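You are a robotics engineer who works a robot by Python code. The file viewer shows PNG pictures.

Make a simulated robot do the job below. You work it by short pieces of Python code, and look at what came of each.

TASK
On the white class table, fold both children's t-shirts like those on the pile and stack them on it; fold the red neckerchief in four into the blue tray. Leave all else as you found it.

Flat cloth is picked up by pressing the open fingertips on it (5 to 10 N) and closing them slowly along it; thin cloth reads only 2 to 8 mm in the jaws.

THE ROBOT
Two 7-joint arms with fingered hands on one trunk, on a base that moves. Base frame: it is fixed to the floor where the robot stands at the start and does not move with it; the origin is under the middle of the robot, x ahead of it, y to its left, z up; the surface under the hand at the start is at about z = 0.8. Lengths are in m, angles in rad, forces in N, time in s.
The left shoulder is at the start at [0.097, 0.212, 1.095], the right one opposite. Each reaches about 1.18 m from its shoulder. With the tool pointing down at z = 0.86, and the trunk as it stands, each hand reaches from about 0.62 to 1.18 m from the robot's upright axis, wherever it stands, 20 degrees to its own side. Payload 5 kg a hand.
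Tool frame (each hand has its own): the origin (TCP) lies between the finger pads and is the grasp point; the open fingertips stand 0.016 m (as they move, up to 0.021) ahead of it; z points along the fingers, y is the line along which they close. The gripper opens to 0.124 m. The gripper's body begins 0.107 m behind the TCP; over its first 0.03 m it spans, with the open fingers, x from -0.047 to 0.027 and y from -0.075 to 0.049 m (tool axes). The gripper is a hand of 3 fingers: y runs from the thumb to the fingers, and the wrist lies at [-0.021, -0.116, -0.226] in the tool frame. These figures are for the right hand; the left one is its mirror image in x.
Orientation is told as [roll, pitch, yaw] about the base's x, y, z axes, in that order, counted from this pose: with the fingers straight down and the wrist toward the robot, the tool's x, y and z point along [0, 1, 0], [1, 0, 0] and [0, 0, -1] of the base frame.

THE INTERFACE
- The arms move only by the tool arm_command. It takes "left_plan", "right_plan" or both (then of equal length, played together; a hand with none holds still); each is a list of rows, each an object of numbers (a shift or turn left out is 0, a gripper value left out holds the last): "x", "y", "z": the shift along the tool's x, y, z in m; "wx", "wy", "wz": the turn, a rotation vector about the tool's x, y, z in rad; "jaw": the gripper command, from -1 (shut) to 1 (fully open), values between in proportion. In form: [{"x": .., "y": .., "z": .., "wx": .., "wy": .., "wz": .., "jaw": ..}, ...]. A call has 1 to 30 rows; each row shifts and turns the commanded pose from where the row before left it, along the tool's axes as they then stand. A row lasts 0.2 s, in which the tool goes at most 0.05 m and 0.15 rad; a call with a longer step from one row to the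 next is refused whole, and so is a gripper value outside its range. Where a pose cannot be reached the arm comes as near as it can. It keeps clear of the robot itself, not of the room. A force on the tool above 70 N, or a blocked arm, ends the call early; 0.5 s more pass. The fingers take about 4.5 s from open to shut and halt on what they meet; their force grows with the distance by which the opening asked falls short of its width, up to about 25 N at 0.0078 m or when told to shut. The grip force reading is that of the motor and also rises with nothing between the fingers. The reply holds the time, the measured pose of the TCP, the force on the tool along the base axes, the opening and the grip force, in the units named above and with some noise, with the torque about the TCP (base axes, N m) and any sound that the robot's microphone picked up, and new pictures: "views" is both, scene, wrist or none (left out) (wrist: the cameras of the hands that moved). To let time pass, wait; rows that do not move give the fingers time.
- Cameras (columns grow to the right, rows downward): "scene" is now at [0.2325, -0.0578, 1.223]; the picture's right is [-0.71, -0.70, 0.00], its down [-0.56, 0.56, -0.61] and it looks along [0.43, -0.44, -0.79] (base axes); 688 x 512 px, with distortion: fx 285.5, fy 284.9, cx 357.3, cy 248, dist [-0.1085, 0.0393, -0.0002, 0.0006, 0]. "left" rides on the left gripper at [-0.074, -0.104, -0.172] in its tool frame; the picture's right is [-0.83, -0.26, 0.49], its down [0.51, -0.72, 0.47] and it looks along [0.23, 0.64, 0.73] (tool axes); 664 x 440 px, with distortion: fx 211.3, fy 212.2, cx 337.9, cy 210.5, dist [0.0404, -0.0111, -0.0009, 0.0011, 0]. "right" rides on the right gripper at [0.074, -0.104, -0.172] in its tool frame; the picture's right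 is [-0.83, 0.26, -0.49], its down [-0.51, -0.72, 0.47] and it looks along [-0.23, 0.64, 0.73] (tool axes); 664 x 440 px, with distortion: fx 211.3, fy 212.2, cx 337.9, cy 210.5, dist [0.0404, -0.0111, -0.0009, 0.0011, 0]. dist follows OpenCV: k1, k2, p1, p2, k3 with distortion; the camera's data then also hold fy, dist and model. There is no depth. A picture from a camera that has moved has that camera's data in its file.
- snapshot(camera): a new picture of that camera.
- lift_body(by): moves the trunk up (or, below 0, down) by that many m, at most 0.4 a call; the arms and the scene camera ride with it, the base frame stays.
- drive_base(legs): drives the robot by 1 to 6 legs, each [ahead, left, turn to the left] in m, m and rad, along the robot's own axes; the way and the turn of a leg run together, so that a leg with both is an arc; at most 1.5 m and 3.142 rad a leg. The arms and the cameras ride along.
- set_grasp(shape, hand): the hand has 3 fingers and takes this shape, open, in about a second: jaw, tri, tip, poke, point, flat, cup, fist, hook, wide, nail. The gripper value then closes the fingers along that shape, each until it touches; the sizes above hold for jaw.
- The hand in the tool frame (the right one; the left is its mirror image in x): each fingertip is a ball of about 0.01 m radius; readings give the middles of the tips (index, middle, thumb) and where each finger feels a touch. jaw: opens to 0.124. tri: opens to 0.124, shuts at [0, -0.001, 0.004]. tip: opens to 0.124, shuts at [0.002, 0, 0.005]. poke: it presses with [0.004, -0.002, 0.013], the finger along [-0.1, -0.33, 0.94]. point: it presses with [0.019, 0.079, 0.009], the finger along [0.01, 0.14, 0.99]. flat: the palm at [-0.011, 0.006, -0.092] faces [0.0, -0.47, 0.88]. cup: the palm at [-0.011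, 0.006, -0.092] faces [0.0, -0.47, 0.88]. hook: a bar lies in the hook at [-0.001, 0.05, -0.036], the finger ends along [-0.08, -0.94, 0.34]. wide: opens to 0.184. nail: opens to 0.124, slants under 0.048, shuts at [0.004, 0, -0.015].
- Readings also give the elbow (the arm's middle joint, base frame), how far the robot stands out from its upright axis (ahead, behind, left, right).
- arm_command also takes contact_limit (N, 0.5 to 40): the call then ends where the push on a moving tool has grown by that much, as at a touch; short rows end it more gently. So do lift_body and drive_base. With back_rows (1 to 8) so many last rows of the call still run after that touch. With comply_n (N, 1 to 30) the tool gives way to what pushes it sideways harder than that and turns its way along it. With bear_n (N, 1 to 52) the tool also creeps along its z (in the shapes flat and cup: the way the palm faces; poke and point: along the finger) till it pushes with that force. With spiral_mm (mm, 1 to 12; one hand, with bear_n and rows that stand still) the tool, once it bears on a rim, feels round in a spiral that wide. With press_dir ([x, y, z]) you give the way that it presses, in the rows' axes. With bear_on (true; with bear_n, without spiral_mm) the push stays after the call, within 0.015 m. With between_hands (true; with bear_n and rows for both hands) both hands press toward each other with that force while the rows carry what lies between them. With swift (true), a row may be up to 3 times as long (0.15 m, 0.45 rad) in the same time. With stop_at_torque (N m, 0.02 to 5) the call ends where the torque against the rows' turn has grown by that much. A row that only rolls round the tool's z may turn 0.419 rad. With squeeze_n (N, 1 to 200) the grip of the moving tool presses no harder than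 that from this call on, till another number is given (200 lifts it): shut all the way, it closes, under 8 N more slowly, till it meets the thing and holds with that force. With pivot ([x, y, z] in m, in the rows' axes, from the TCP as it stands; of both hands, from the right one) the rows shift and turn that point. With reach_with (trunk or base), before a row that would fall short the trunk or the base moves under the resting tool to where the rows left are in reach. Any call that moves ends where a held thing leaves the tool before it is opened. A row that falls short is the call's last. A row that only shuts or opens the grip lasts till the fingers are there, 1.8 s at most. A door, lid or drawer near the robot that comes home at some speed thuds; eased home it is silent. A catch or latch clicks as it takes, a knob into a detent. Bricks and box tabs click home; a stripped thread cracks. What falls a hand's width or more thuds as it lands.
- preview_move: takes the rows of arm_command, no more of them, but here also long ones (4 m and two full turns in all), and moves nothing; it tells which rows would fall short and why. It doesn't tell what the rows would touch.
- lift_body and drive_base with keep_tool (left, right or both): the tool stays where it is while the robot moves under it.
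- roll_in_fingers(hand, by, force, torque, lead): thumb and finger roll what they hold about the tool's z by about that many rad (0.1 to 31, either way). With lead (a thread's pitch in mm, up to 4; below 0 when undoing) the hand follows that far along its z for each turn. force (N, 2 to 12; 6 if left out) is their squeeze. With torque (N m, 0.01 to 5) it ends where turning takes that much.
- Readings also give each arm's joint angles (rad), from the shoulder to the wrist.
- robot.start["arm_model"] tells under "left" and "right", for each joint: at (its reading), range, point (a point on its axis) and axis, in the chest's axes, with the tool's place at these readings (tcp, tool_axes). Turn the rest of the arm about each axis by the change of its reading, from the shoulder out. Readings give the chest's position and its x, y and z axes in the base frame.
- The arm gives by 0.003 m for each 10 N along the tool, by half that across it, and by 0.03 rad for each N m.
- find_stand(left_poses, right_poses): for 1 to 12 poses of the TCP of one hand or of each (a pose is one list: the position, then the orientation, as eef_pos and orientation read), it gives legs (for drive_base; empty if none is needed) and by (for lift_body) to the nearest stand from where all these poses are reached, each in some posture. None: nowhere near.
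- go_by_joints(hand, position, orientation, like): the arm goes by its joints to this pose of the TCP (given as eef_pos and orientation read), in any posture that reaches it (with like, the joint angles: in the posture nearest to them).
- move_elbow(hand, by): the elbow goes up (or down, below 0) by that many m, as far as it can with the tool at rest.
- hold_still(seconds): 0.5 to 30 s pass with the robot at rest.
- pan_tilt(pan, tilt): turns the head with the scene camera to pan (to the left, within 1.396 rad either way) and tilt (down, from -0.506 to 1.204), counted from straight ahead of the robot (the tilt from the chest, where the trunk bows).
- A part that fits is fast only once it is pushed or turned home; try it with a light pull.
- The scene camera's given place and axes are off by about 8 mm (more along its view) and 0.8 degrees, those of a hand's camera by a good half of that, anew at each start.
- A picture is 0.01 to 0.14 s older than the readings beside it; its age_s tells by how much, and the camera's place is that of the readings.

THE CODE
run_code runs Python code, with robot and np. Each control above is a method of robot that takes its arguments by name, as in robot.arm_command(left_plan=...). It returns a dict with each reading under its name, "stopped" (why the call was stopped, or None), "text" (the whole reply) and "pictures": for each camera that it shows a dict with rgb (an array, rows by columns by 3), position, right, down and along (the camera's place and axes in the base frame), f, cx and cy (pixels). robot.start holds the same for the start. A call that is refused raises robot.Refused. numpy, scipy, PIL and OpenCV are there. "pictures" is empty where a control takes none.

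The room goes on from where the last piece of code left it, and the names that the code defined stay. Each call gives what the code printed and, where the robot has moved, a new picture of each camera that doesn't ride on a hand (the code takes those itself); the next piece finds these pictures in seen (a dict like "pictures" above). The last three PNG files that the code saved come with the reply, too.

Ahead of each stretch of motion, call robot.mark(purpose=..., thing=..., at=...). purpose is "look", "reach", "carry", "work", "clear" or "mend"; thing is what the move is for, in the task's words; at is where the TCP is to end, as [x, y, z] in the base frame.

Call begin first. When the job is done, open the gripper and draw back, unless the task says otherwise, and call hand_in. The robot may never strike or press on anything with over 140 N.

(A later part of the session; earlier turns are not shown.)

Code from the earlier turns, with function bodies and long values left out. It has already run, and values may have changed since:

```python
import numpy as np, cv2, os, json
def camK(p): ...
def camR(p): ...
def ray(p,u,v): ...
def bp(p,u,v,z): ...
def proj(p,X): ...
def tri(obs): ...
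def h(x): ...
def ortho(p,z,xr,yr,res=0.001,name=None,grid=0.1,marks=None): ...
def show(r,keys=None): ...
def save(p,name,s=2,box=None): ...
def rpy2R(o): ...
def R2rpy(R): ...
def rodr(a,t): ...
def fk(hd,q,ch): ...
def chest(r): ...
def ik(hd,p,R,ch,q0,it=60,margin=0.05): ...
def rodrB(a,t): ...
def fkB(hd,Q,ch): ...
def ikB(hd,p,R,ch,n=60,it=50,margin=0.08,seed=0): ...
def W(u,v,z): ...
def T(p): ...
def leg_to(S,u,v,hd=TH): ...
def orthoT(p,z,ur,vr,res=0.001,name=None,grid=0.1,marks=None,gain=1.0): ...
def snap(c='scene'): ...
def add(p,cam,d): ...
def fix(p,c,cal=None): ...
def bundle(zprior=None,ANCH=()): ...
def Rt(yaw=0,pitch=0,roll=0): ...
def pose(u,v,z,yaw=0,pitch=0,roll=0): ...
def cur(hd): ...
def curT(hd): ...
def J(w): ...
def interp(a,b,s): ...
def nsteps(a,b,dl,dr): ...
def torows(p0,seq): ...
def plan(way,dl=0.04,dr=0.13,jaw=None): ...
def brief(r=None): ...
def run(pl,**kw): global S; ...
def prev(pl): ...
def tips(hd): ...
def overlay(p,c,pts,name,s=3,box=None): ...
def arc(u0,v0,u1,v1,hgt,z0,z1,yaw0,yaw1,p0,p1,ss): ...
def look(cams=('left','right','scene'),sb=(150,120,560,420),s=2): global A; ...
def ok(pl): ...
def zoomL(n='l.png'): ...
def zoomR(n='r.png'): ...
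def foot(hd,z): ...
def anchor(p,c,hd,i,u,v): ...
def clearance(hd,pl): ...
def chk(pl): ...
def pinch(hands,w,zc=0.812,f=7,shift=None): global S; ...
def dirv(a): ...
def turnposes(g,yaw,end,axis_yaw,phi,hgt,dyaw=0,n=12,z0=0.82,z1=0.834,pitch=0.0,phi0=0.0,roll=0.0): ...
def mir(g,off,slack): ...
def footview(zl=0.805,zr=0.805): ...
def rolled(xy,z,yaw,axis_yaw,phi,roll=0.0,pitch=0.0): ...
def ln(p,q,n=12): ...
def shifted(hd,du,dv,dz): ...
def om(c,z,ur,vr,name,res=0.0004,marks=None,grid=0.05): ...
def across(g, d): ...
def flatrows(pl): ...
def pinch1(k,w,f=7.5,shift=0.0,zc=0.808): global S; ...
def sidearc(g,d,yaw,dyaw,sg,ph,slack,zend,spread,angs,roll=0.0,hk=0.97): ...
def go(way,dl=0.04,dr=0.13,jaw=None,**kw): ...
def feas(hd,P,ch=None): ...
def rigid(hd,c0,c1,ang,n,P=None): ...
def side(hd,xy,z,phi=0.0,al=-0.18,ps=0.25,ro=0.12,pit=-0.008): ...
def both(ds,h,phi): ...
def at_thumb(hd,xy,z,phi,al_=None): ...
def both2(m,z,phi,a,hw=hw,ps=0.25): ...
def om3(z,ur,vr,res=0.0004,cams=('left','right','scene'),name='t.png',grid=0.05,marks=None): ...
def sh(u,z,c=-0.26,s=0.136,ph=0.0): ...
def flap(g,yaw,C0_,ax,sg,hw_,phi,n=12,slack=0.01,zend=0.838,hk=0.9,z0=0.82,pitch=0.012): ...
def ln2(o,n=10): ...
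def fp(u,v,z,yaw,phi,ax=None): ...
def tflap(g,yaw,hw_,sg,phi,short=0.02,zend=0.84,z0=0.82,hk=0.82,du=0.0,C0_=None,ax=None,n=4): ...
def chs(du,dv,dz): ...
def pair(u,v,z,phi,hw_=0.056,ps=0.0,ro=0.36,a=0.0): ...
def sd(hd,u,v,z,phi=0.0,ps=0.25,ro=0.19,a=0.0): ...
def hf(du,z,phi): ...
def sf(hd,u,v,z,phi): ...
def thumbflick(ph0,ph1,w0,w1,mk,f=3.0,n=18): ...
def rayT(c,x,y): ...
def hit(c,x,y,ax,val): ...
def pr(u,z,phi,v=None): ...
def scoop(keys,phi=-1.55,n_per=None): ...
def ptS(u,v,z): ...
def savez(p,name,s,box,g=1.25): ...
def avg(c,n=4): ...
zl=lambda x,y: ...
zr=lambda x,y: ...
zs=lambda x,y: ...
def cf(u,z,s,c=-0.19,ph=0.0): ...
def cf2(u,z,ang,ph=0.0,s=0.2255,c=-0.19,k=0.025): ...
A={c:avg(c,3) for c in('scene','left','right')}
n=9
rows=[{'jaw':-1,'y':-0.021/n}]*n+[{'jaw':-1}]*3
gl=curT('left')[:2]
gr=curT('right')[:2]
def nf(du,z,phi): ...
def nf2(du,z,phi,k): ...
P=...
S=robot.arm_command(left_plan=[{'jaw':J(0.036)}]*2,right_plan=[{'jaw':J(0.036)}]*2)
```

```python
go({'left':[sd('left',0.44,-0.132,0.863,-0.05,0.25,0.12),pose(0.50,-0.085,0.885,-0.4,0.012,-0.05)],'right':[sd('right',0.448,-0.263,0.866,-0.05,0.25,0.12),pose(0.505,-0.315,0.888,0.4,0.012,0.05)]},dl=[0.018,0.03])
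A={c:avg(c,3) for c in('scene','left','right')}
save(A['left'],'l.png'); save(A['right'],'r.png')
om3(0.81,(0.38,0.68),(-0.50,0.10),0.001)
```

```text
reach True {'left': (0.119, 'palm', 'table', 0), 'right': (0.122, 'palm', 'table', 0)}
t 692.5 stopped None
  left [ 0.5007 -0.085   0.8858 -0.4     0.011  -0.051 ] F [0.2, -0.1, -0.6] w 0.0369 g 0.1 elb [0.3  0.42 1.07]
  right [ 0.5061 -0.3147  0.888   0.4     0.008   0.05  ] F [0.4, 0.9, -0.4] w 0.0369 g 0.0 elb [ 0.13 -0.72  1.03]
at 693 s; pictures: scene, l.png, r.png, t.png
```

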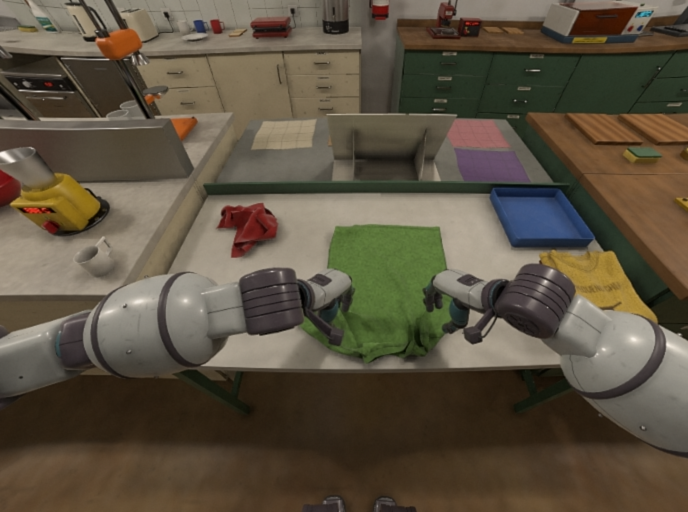

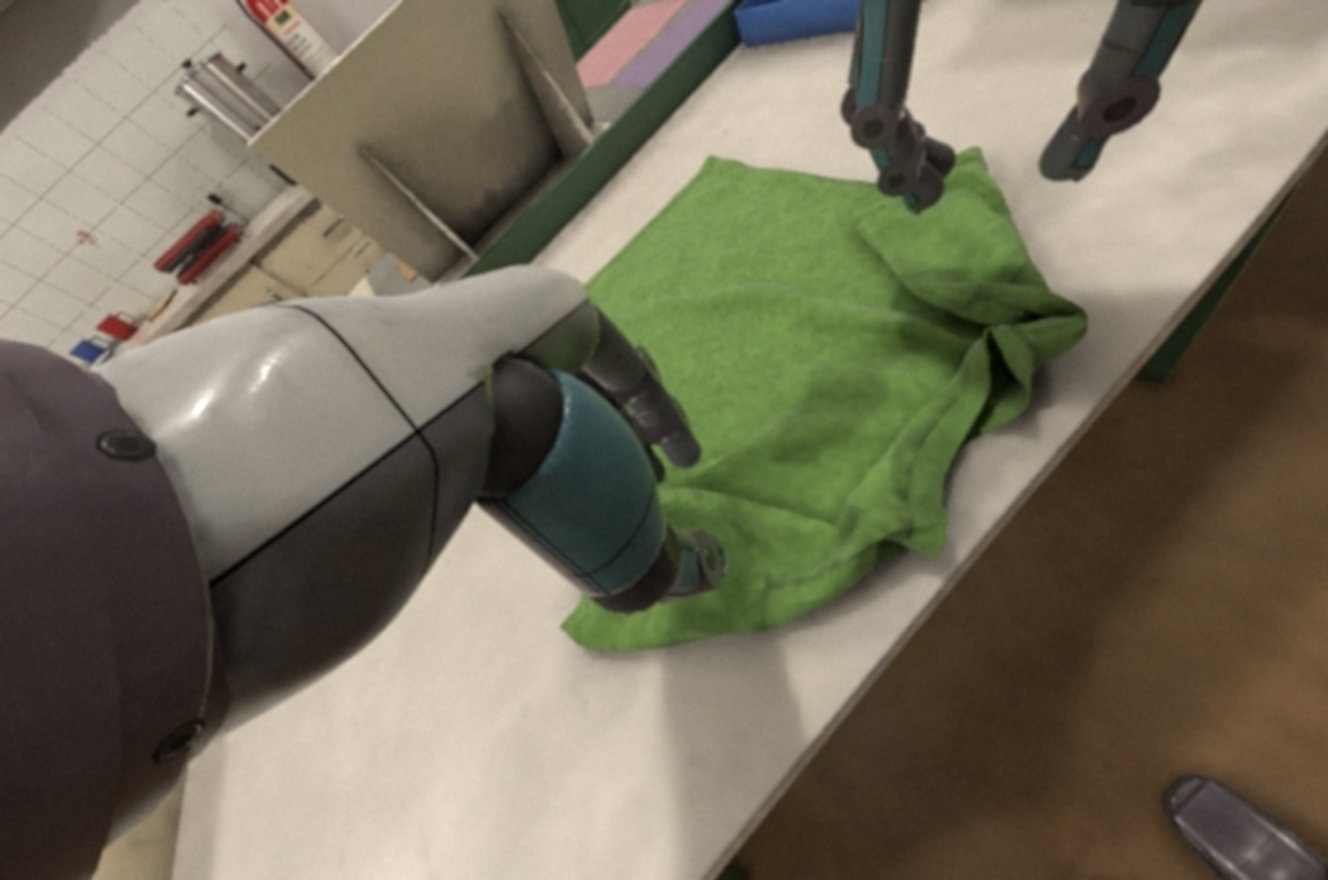

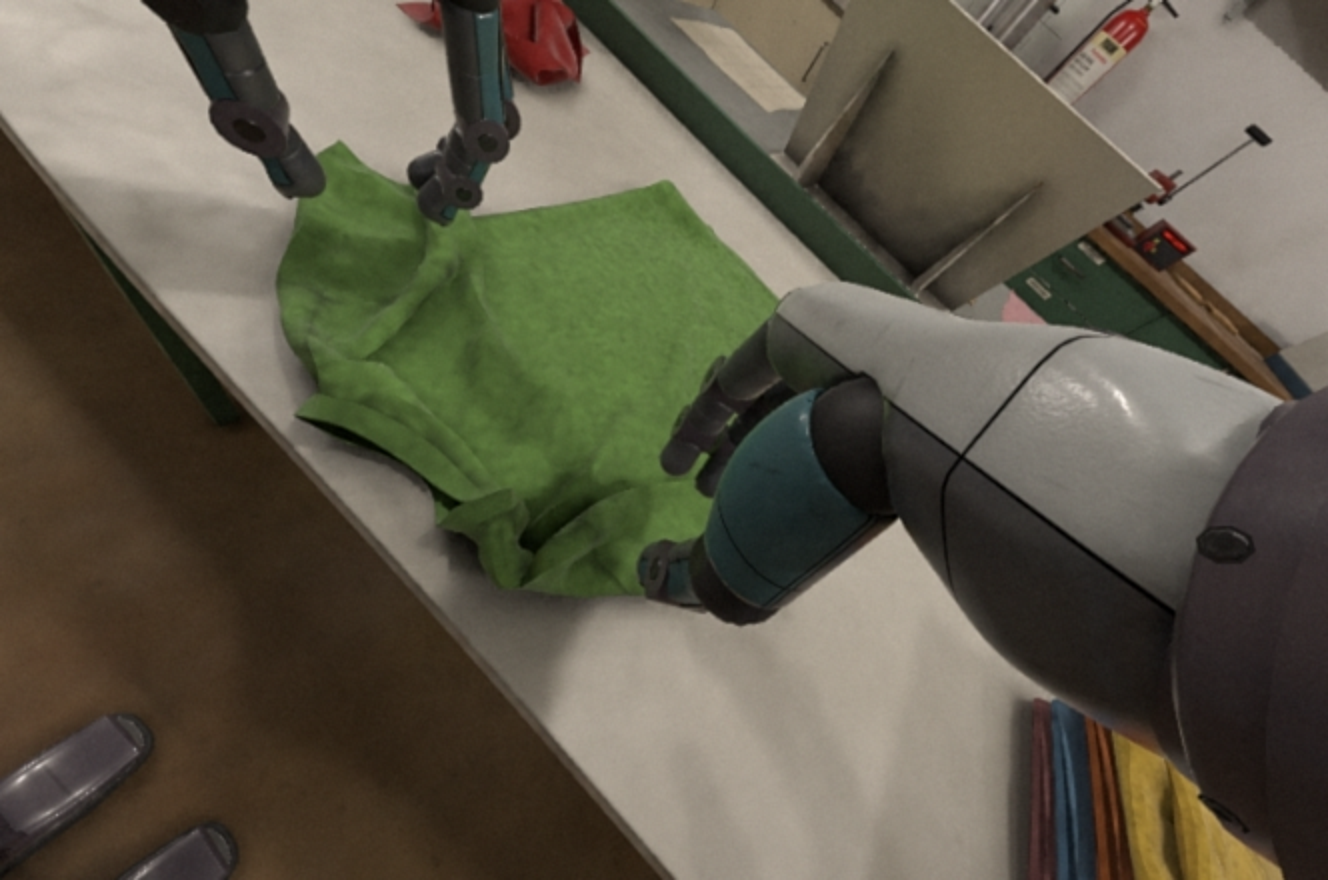

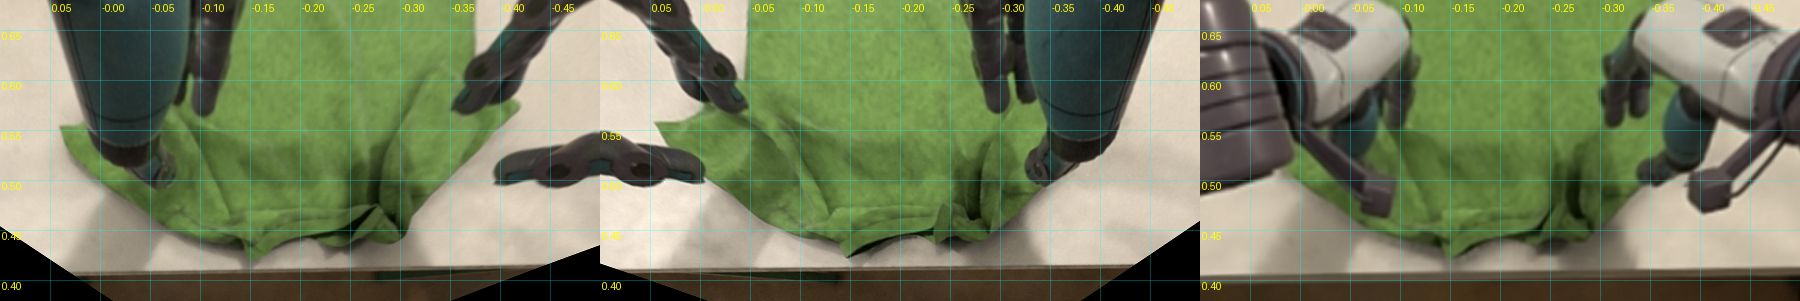

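```python
robot.mark(purpose='work',thing='green t-shirt',at=[float(x) for x in W(0.535,0.075,0.824)])
go({'left':[sd('left',0.505,-0.125,0.86,0,0.3,0.1),sd('left',0.505,-0.125,0.826,0,0.3,0.1),pose(0.505,-0.06,0.824,-0.2,0.012,0),pose(0.53,0.075,0.824,-0.1,0.012,0),pose(0.54,0.09,0.875,-0.2,0.012,0)],
    'right':[sd('right',0.505,-0.243,0.863,0,0.3,0.1),sd('right',0.505,-0.243,0.8295,0,0.3,0.1),pose(0.50,-0.32,0.8275,0.2,0.012,0),pose(0.525,-0.48,0.8275,0.1,0.012,0),pose(0.54,-0.49,0.88,0.3,0.012,0)]},
   dl=[0.03,0.013,0.013,0.013,0.025],jaw={'left':J(0.05),'right':J(0.05)})
A={c:avg(c,3) for c in('scene','left','right')}
save(A['left'],'l.png'); save(A['right'],'r.png')
om3(0.808,(0.36,0.94),(-0.53,0.12),0.001)
```

```text
reach True {'left': (0.102, 'palm', 'table', 11), 'right': (0.106, 'palm', 'table', 24)}
t 698.7 stopped None
  left [ 0.5396  0.0898  0.8746 -0.199   0.01    0.004 ] F [0.7, -0.3, 0.1] w 0.0494 g 0.1 elb [0.21 0.51 1.17]
  right [ 0.5386 -0.4911  0.8792  0.3     0.014   0.002 ] F [0.0, 0.1, 0.5] w 0.0502 g 0.0 elb [ 0.09 -0.81  1.19]
at 699 s; pictures: scene, l.png, r.png, t.png
```

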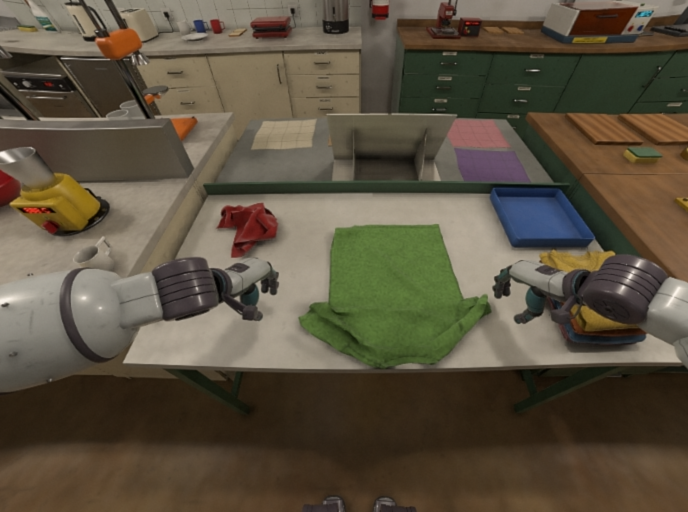

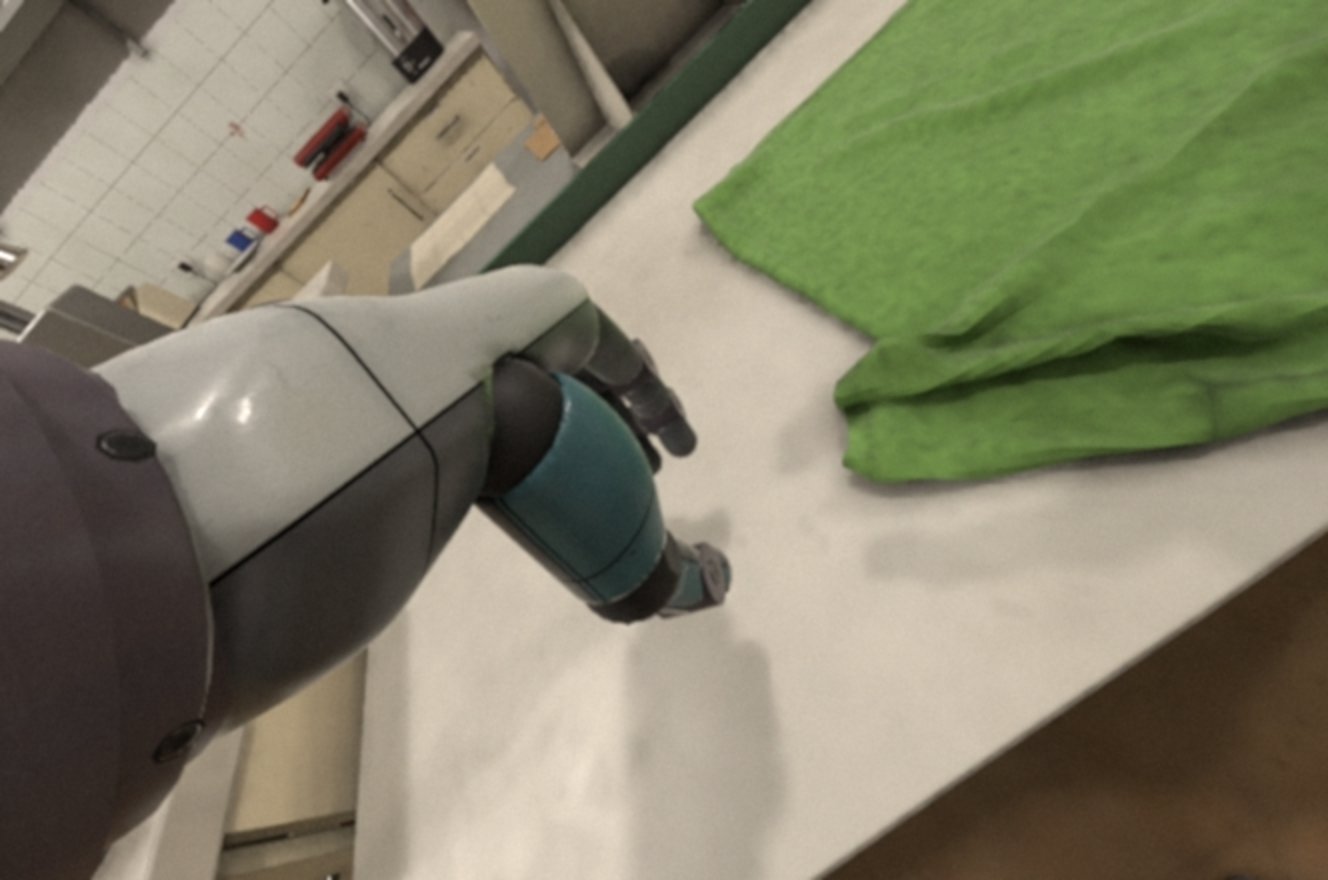

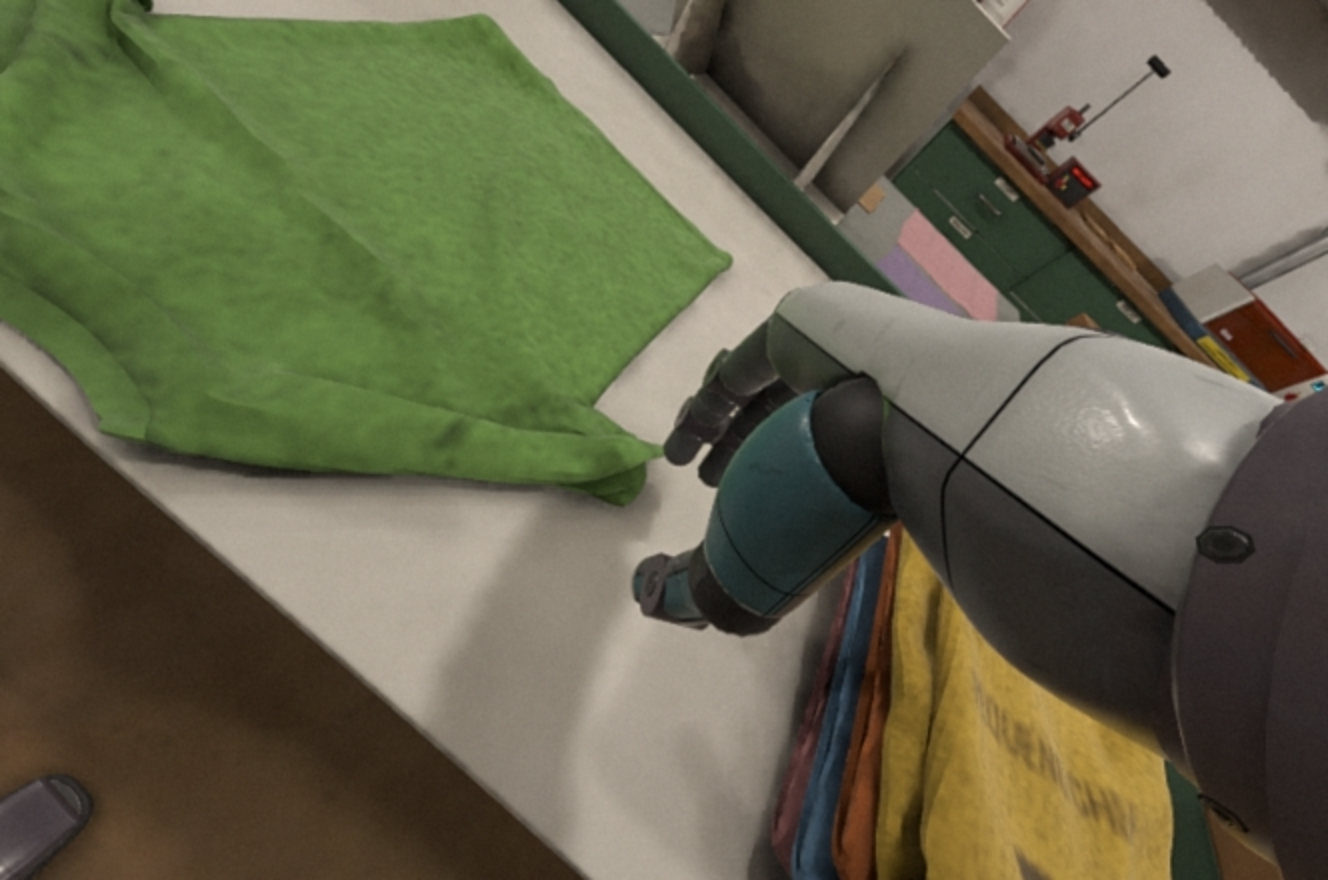

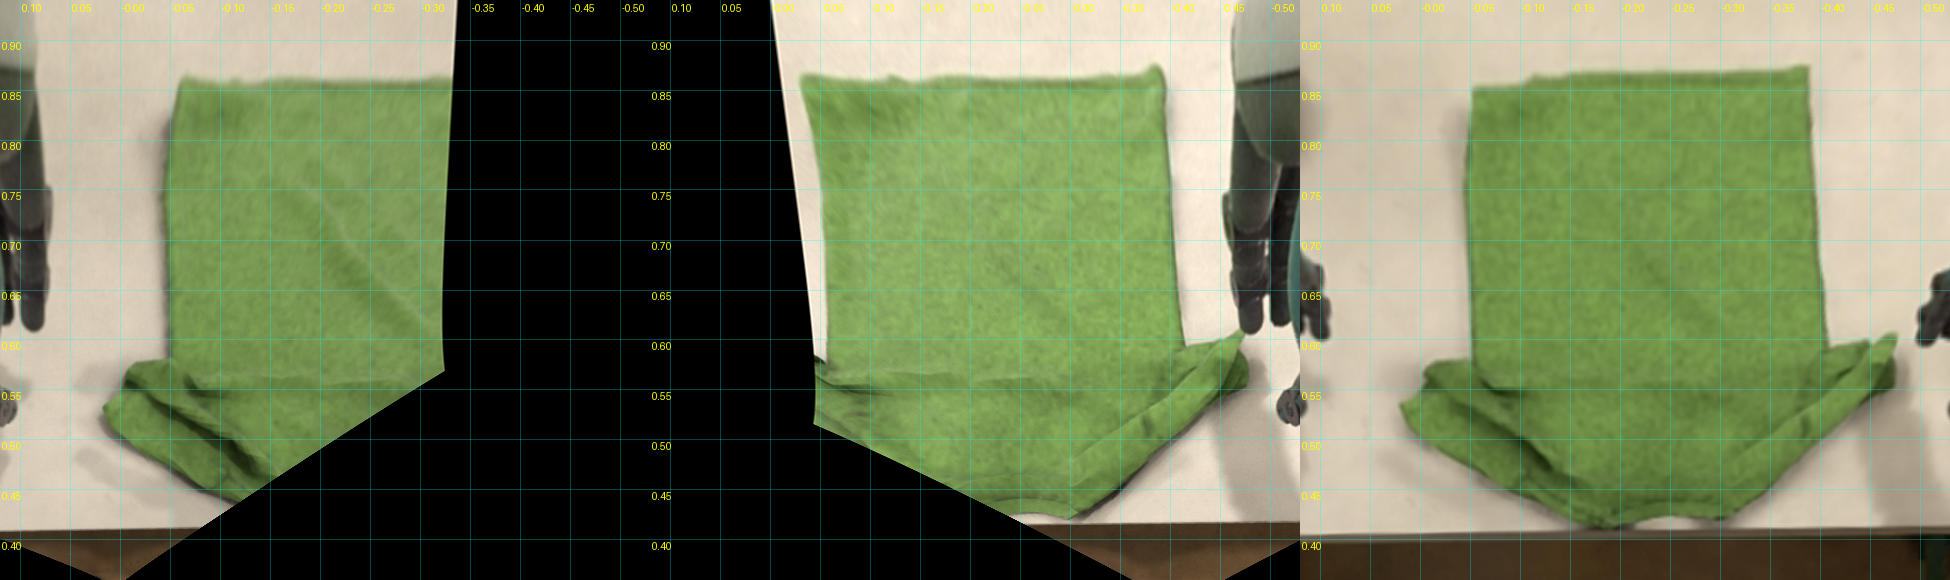

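```python
YW={'left':-0.52,'right':0.75}
def mkp(hd,u,v,z,ph): return pose(u,v,z,YW[hd],ph,0)
gl=np.array([0.578,-0.10])-0.02*dirv(YW['left']); gr=np.array([0.583,-0.362])-0.02*dirv(YW['right'])
robot.mark(purpose='work',thing='green t-shirt',at=[float(x) for x in W(0.515,-0.065,0.82)])
go({'left':[mkp('left',gl[0],gl[1]+0.02,0.868,0.04),mkp('left',*gl,0.833,0.04)],'right':[mkp('right',gr[0],gr[1]-0.02,0.87,0.04),mkp('right',*gr,0.836,0.04)]},dl=[0.035,0.015],jaw={'left':J(0.02),'right':J(0.02)})
run(plan({'left':[shifted('left',0,0,-0.02)],'right':[shifted('right',0,0,-0.02)]},dl=0.004),contact_limit=2.5)
pl=thumbflick(0.04,0.012,0.02,0.124,mkp)
S=robot.arm_command(**pl,bear_n=2.5); brief(); print(tips('left'),tips('right'))
go({'left':[shifted('left',0,0,0.04)],'right':[shifted('right',0,0,0.04)]},dl=0.02)
A={c:avg(c,3) for c in('scene','left','right')}
save(A['left'],'l.png'); save(A['right'],'r.png')
om3(0.808,(0.36,0.94),(-0.53,0.12),0.001)
```

```text
reach True {'left': (0.112, 'palm', 'table', 7), 'right': (0.115, 'palm', 'table', 7)}
t 700.8 stopped None
  left [ 0.5602 -0.09    0.8342 -0.517   0.04    0.    ] F [0.4, 0.1, 0.0] w 0.0194 g 0.1 elb [0.32 0.4  1.06]
  right [ 0.5687 -0.375   0.8362  0.752   0.047   0.002 ] F [0.2, 0.3, 0.1] w 0.0213 g 0.0 elb [ 0.17 -0.75  1.07]
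t 702.4 stopped stopped in row 5 (right hand): the force on the tool changed by as much as was asked; the commanded pose now lies on the row's line, as far along as the tool got
  left [ 0.5602 -0.0899  0.8176 -0.515   0.04    0.    ] F [0.4, -0.1, 0.1] w 0.0194 g 0.0 elb [0.32 0.39 1.06]
  right [ 0.5687 -0.3751  0.8213  0.752   0.044   0.002 ] F [-0.1, 0.1, 2.7] w 0.0198 g 0.0 elb [ 0.16 -0.74  1.06]
t 707.6 stopped None
  left [ 0.5154 -0.0632  0.8158 -0.524   0.007  -0.002 ] F [0.6, -0.1, 0.8] w 0.1212 g 0.0 elb [0.28 0.43 1.06]
  right [ 0.5301 -0.4106  0.8201  0.749   0.009  -0.    ] F [0.7, 0.5, 1.4] w 0.117 g 0.0 elb [ 0.12 -0.78  1.11]
[[ 0.5718 -0.1067  0.8108]
 [ 0.5871 -0.0875  0.8107]
 [ 0.4539 -0.0277  0.8151]] [[ 0.577  -0.3553  0.8159]
 [ 0.5967 -0.3692  0.8157]
 [ 0.4776 -0.459   0.8195]]
reach True {'left': (0.114, 'palm', 'table', 0), 'right': (0.118, 'palm', 'table', 0)}
t 709.0 stopped None
  left [ 0.5153 -0.064   0.8555 -0.524   0.01   -0.004 ] F [0.3, 0.1, -0.2] w 0.1212 g 0.1 elb [0.29 0.43 1.07]
  right [ 0.5296 -0.4106  0.8602  0.749   0.01    0.    ] F [0.2, 0.3, 0.3] w 0.117 g 0.1 elb [ 0.12 -0.79  1.14]
at 711 s; pictures: scene, l.png, r.png, t.png
```

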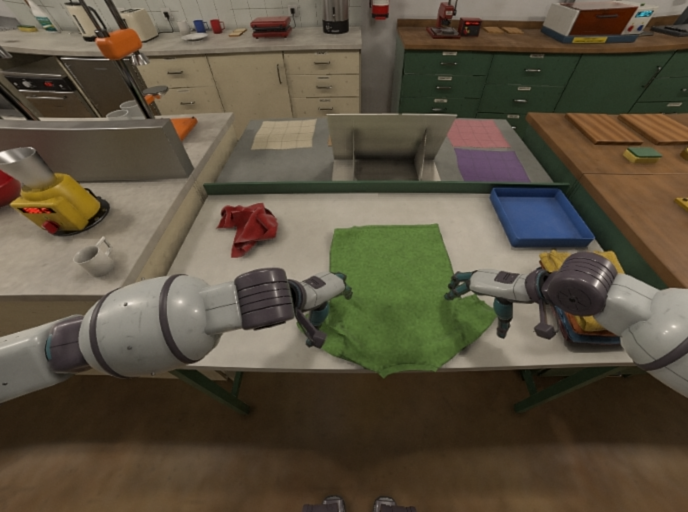

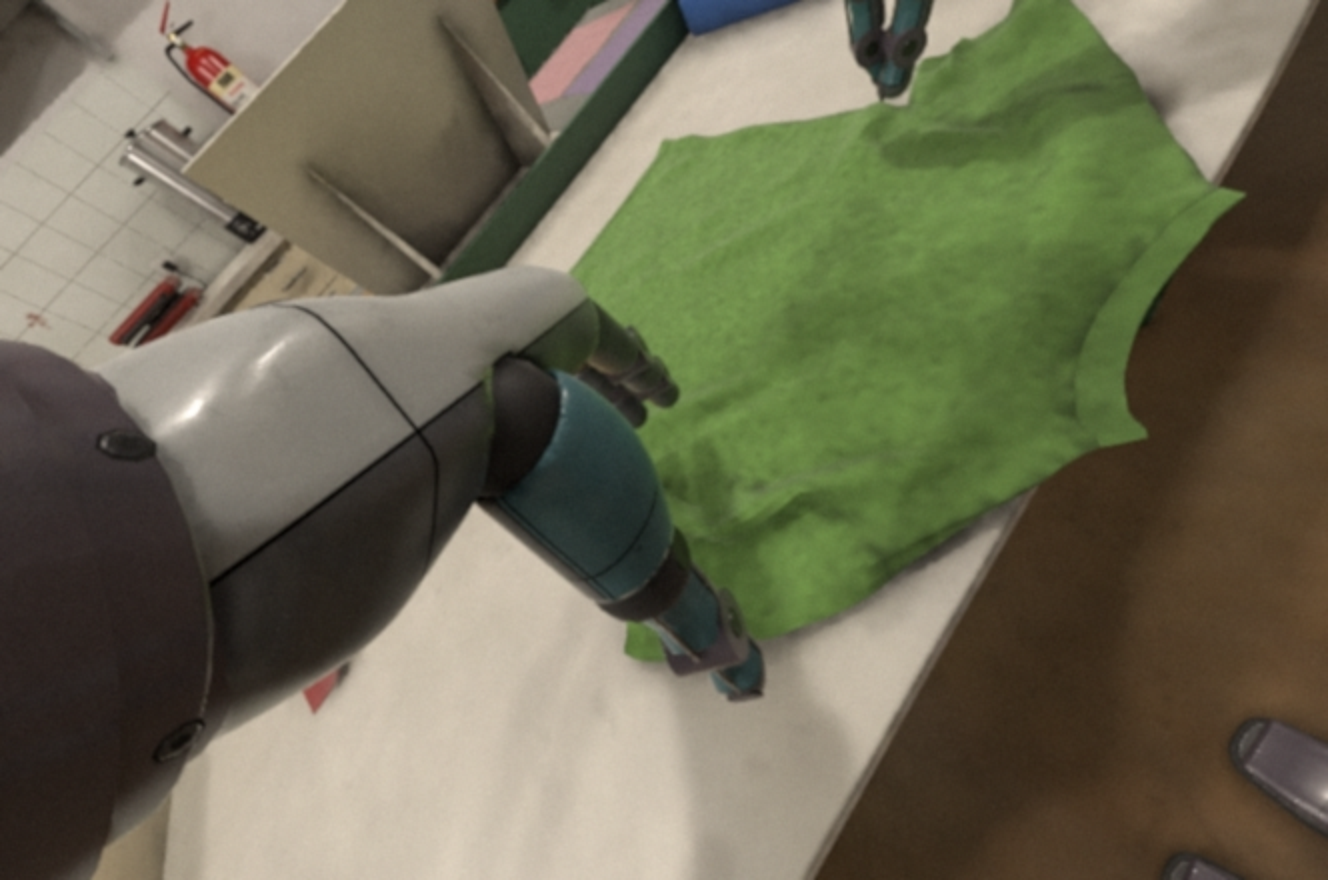

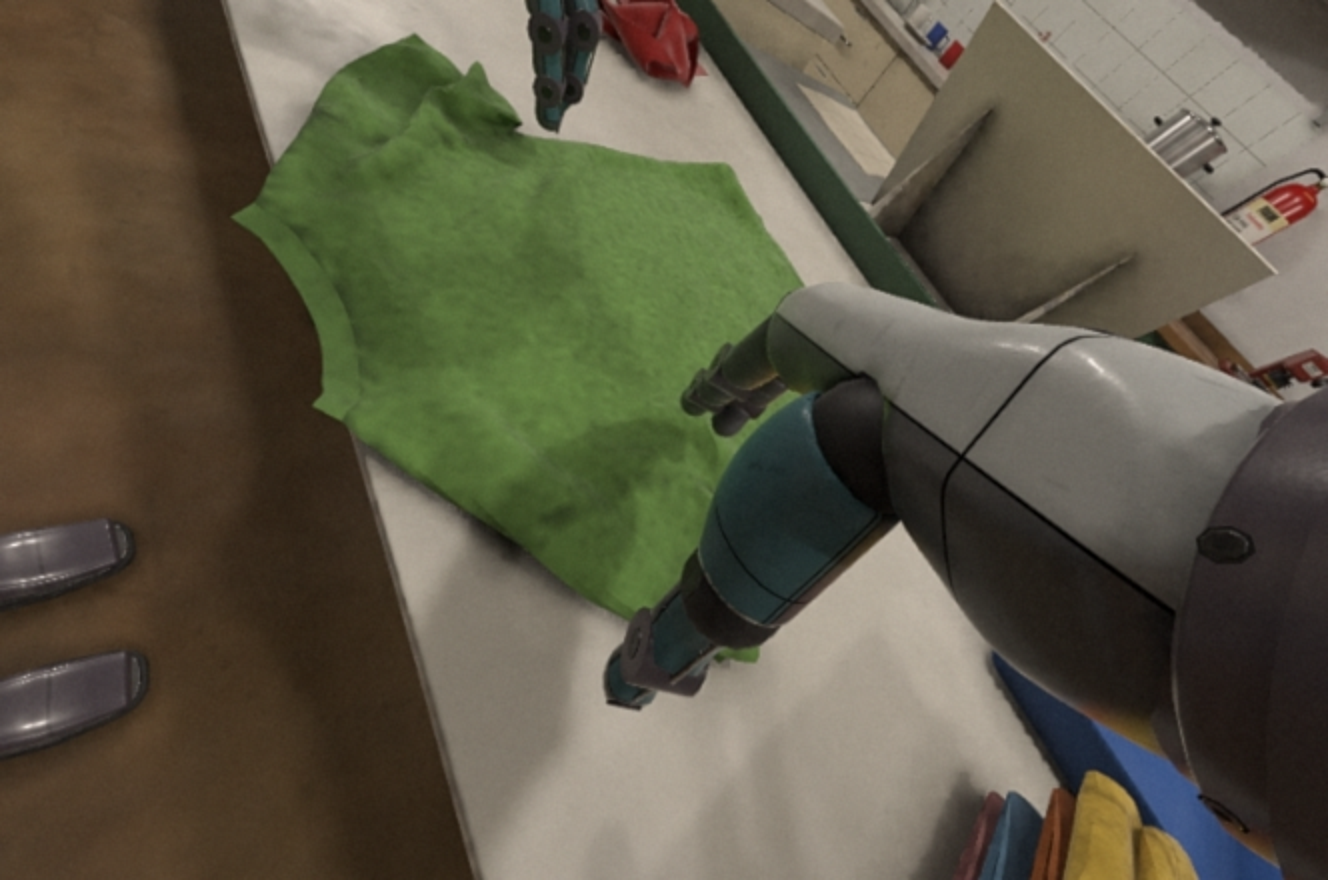

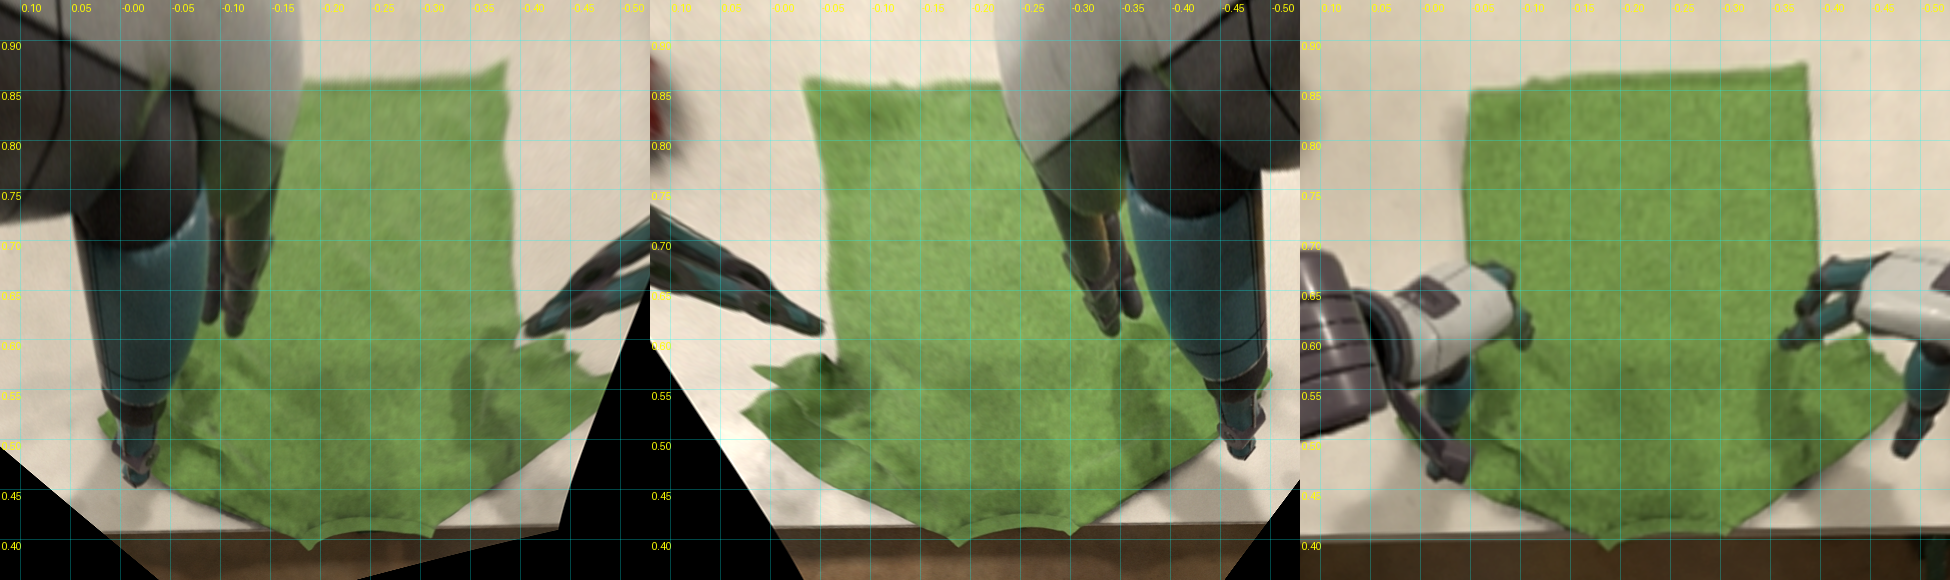

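```python
CC=np.array([0.583,-0.235]); AX=0.06
print('right flap test',[feas('left',p) for p in [pose(0.555,-0.455,0.82,0.1)]+tflap((0.555,-0.455),0.1,0.1085,-1,1.0,short=0)[3::4]])
gc=np.array([0.531,-0.014]); gh=np.array([0.818,-0.066]); yc=0.0; yh=-0.12
robot.mark(purpose='reach',thing='green t-shirt',at=[float(x) for x in W(*gh,0.82)])
way={'left':[pose(0.68,-0.04,0.895,-0.35,0.012,0),pose(0.81,-0.06,0.872,yh,0.012,0),pose(*gh,0.85,yh,0.012,0)],
     'right':[pose(0.53,-0.27,0.895,0.4,0.012,0),pose(0.53,-0.04,0.878,yc,0.012,0),pose(*gc,0.853,yc,0.012,0)]}
go(way,dl=[0.035,0.04,0.015],jaw={'left':J(0.032),'right':J(0.033)})
look(['left','right'])
mk=[t[:2] for t in tips('left')]+[t[:2] for t in tips('right')]
om3(0.808,(0.40,0.92),(-0.22,0.10),0.0006,marks=mk,cams=('left','right'))
```

```text
right flap test [(0.26, array([ 0.51, -0.01,  1.12])), (0.42, array([0.29, 0.11, 0.89])), (0.4, array([0.34, 0.38, 1.06]))]
reach True {'left': (0.124, 'elbow', 'mug', 5), 'right': (0.084, 'elbow', 'table', 10)}
t 714.3 stopped None
  left [ 0.8182 -0.0663  0.8496 -0.128   0.01   -0.004 ] F [0.6, 0.2, -0.4] w 0.0315 g 0.0 elb [0.42 0.3  1.07]
  right [ 0.5326 -0.0138  0.8522 -0.002   0.009  -0.003 ] F [0.3, 0.4, 0.5] w 0.0338 g 0.0 elb [ 0.26 -0.39  0.88]
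at 714 s; pictures: scene, l.png, r.png, t.png
```

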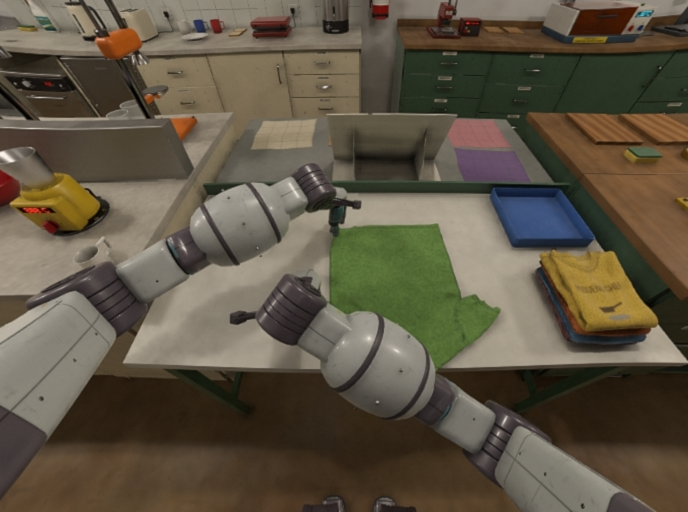

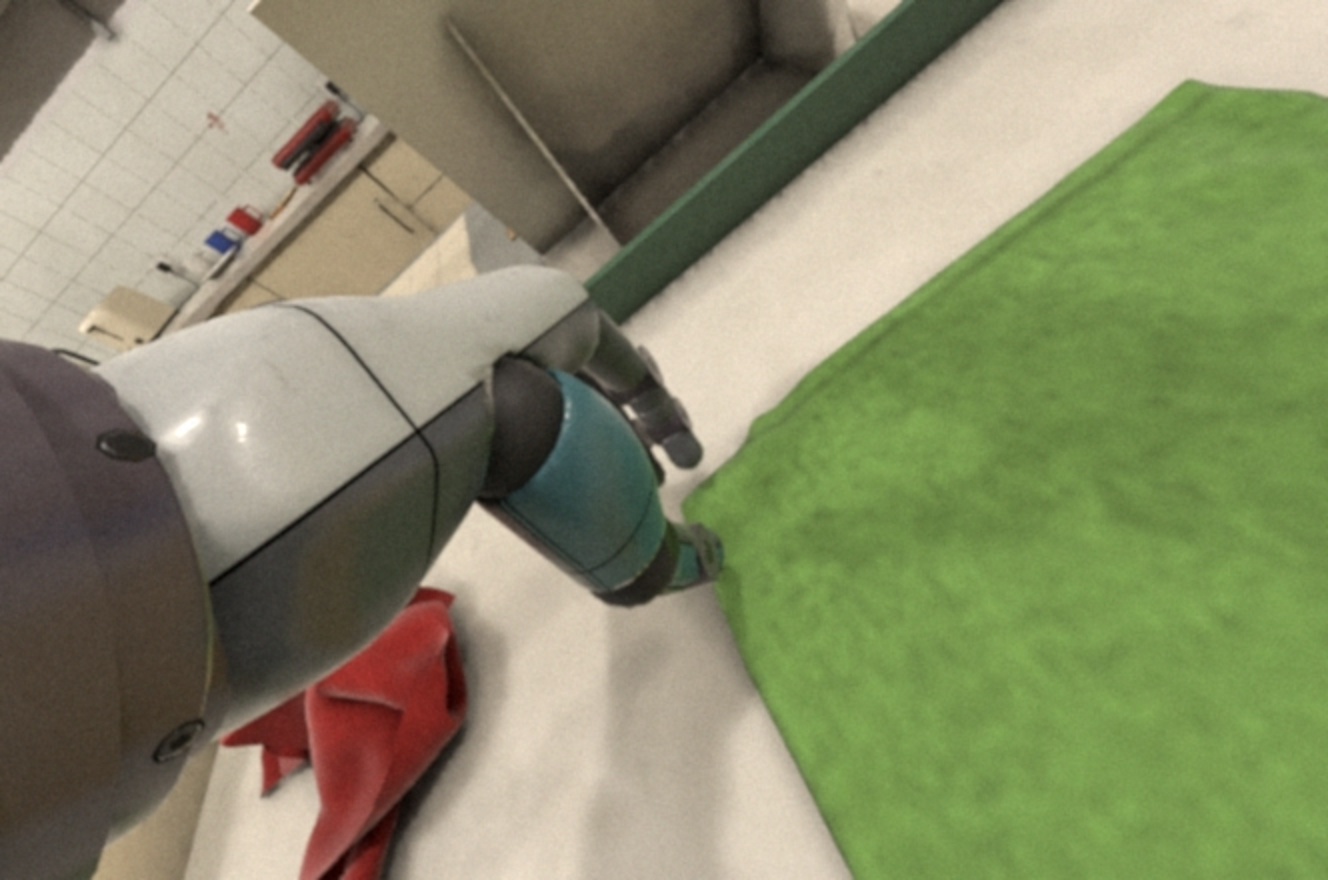

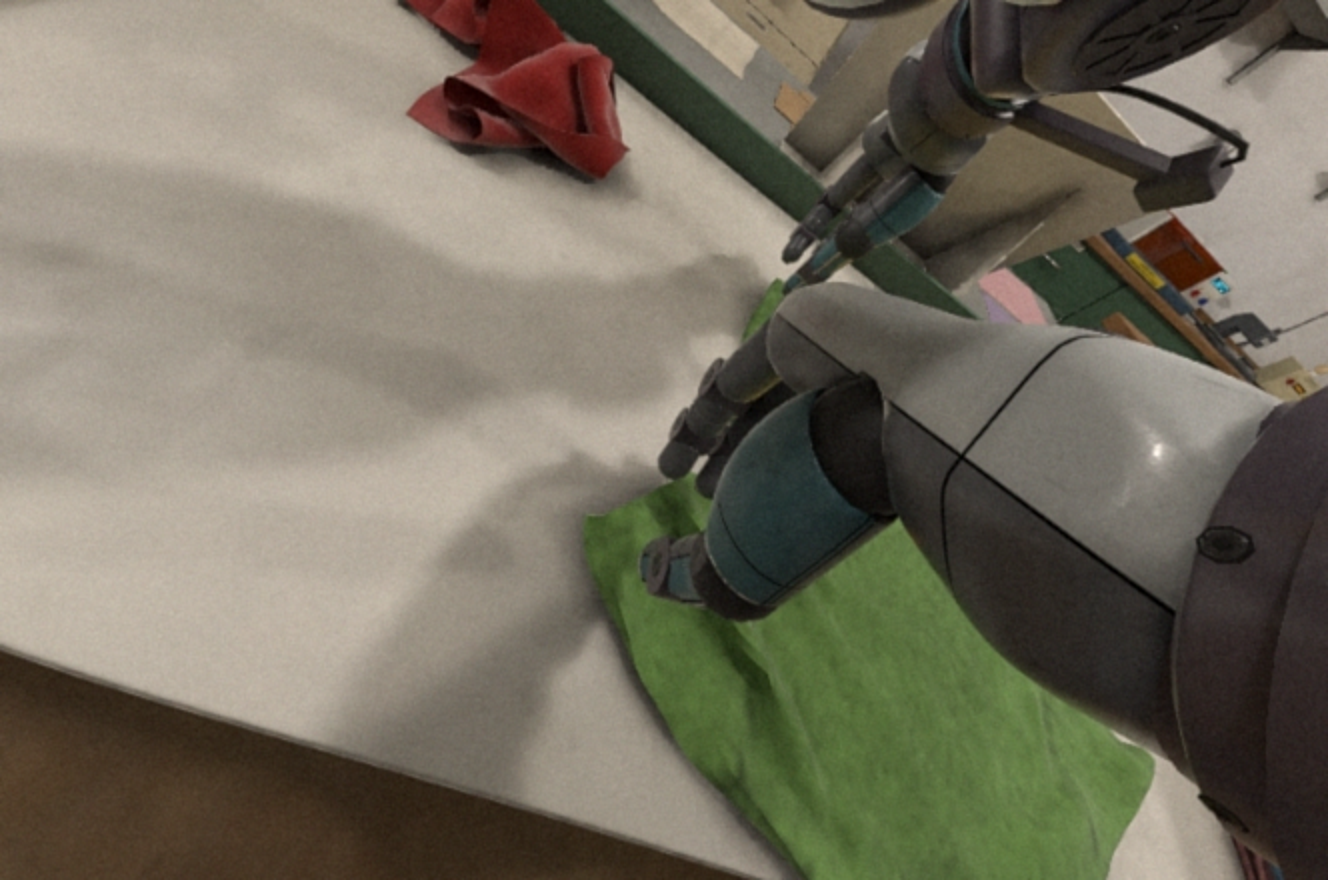

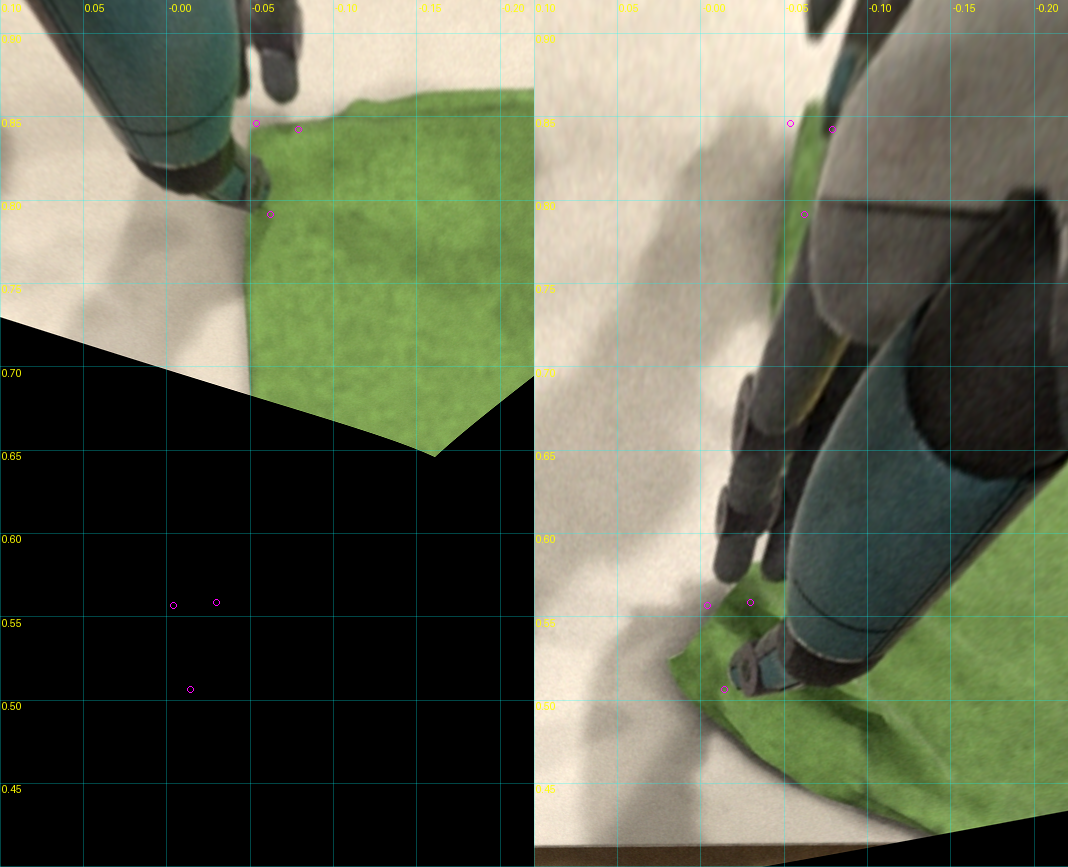

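```python
go({'left':[pose(0.806,-0.069,0.829,yh,0.012,0)],'right':[pose(0.524,-0.016,0.832,yc,0.012,0)]},dl=0.012)
pinch(['left','right'],0.034,zc=0.812,f=7)
gh2=curT('left')[:2]; gc2=curT('right')[:2]
aR=tflap(gc2,yc,0.107,+1,1.08,short=0.0,zend=0.843,du=0.014); aL=tflap(gh2,yh,0.099,+1,0.95,short=0.0,zend=0.831,hk=0.95)
print([T(p[0]).round(3) for p in aR[-2:]],[T(p[0]).round(3) for p in aL[-2:]])
robot.mark(purpose='work',thing='green t-shirt',at=[float(x) for x in aR[-1][0]])
go({'left':aL[:7],'right':aR[:7]},dl=0.022,dr=0.11)
look(['left','right'])
def ln2(o,n=10): return [CC+dirv(AX)*s+dirv(AX+np.pi/2)*o for s in np.linspace(-0.18,0.28,n)]
om3(0.81,(0.37,0.92),(-0.38,-0.06),0.0006,marks=ln2(0.094))
```

```text
reach True {'left': (0.107, 'palm', 'table', 2), 'right': (0.091, 'elbow', 'table', 0)}
t 715.3 stopped None
  left [ 0.8058 -0.0693  0.8292 -0.117   0.012   0.005 ] F [0.6, -0.4, -0.3] w 0.0315 g 0.1 elb [0.41 0.3  1.06]
  right [ 0.5238 -0.0164  0.8314 -0.004   0.007  -0.004 ] F [0.5, 0.5, -0.2] w 0.0338 g 0.1 elb [ 0.24 -0.4   0.88]
t 717.0 stopped stopped in row 5 (right hand): the force on the tool changed by as much as was asked; the commanded pose now lies on the row's line, as far along as the tool got
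  left [ 0.8053 -0.0689  0.817  -0.117   0.012   0.003 ] F [0.3, -0.1, 0.4] w 0.0319 g 0.0 elb [0.41 0.3  1.06]
  right [ 0.5239 -0.0166  0.819  -0.002   0.007  -0.003 ] F [0.3, 0.3, 2.8] w 0.0327 g 0.0 elb [ 0.24 -0.41  0.87]
t 721.5 stopped None
  left [ 0.8055 -0.0694  0.8152 -0.117   0.012   0.003 ] F [0.1, 1.0, 6.8] w 0.0 g 25.0 elb [0.41 0.3  1.06]
  right [ 0.5226 -0.016   0.8174 -0.002   0.014   0.006 ] F [1.4, -0.9, 6.7] w 0.0 g 25.2 elb [ 0.24 -0.41  0.87]
[array([ 0.549, -0.222,  0.862]), array([ 0.55 , -0.245,  0.843])] [array([ 0.811, -0.165,  0.841]), array([ 0.812, -0.175,  0.831])]
reach True {'left': (0.074, 'palm', 'table', 15), 'right': (0.08, 'palm', 'table', 15)}
t 725.3 stopped None
  left [ 0.8117 -0.1643  0.837  -0.044   0.145   0.885 ] F [0.6, 0.1, -0.5] w 0.0 g 25.0 elb [0.5  0.06 1.1 ]
  right [ 0.55   -0.2218  0.8588  0.038   0.054   1.007 ] F [0.3, 0.6, 0.8] w 0.0 g 25.2 elb [ 0.06 -0.63  0.93]
at 726 s; pictures: scene, l.png, r.png, t.png
```

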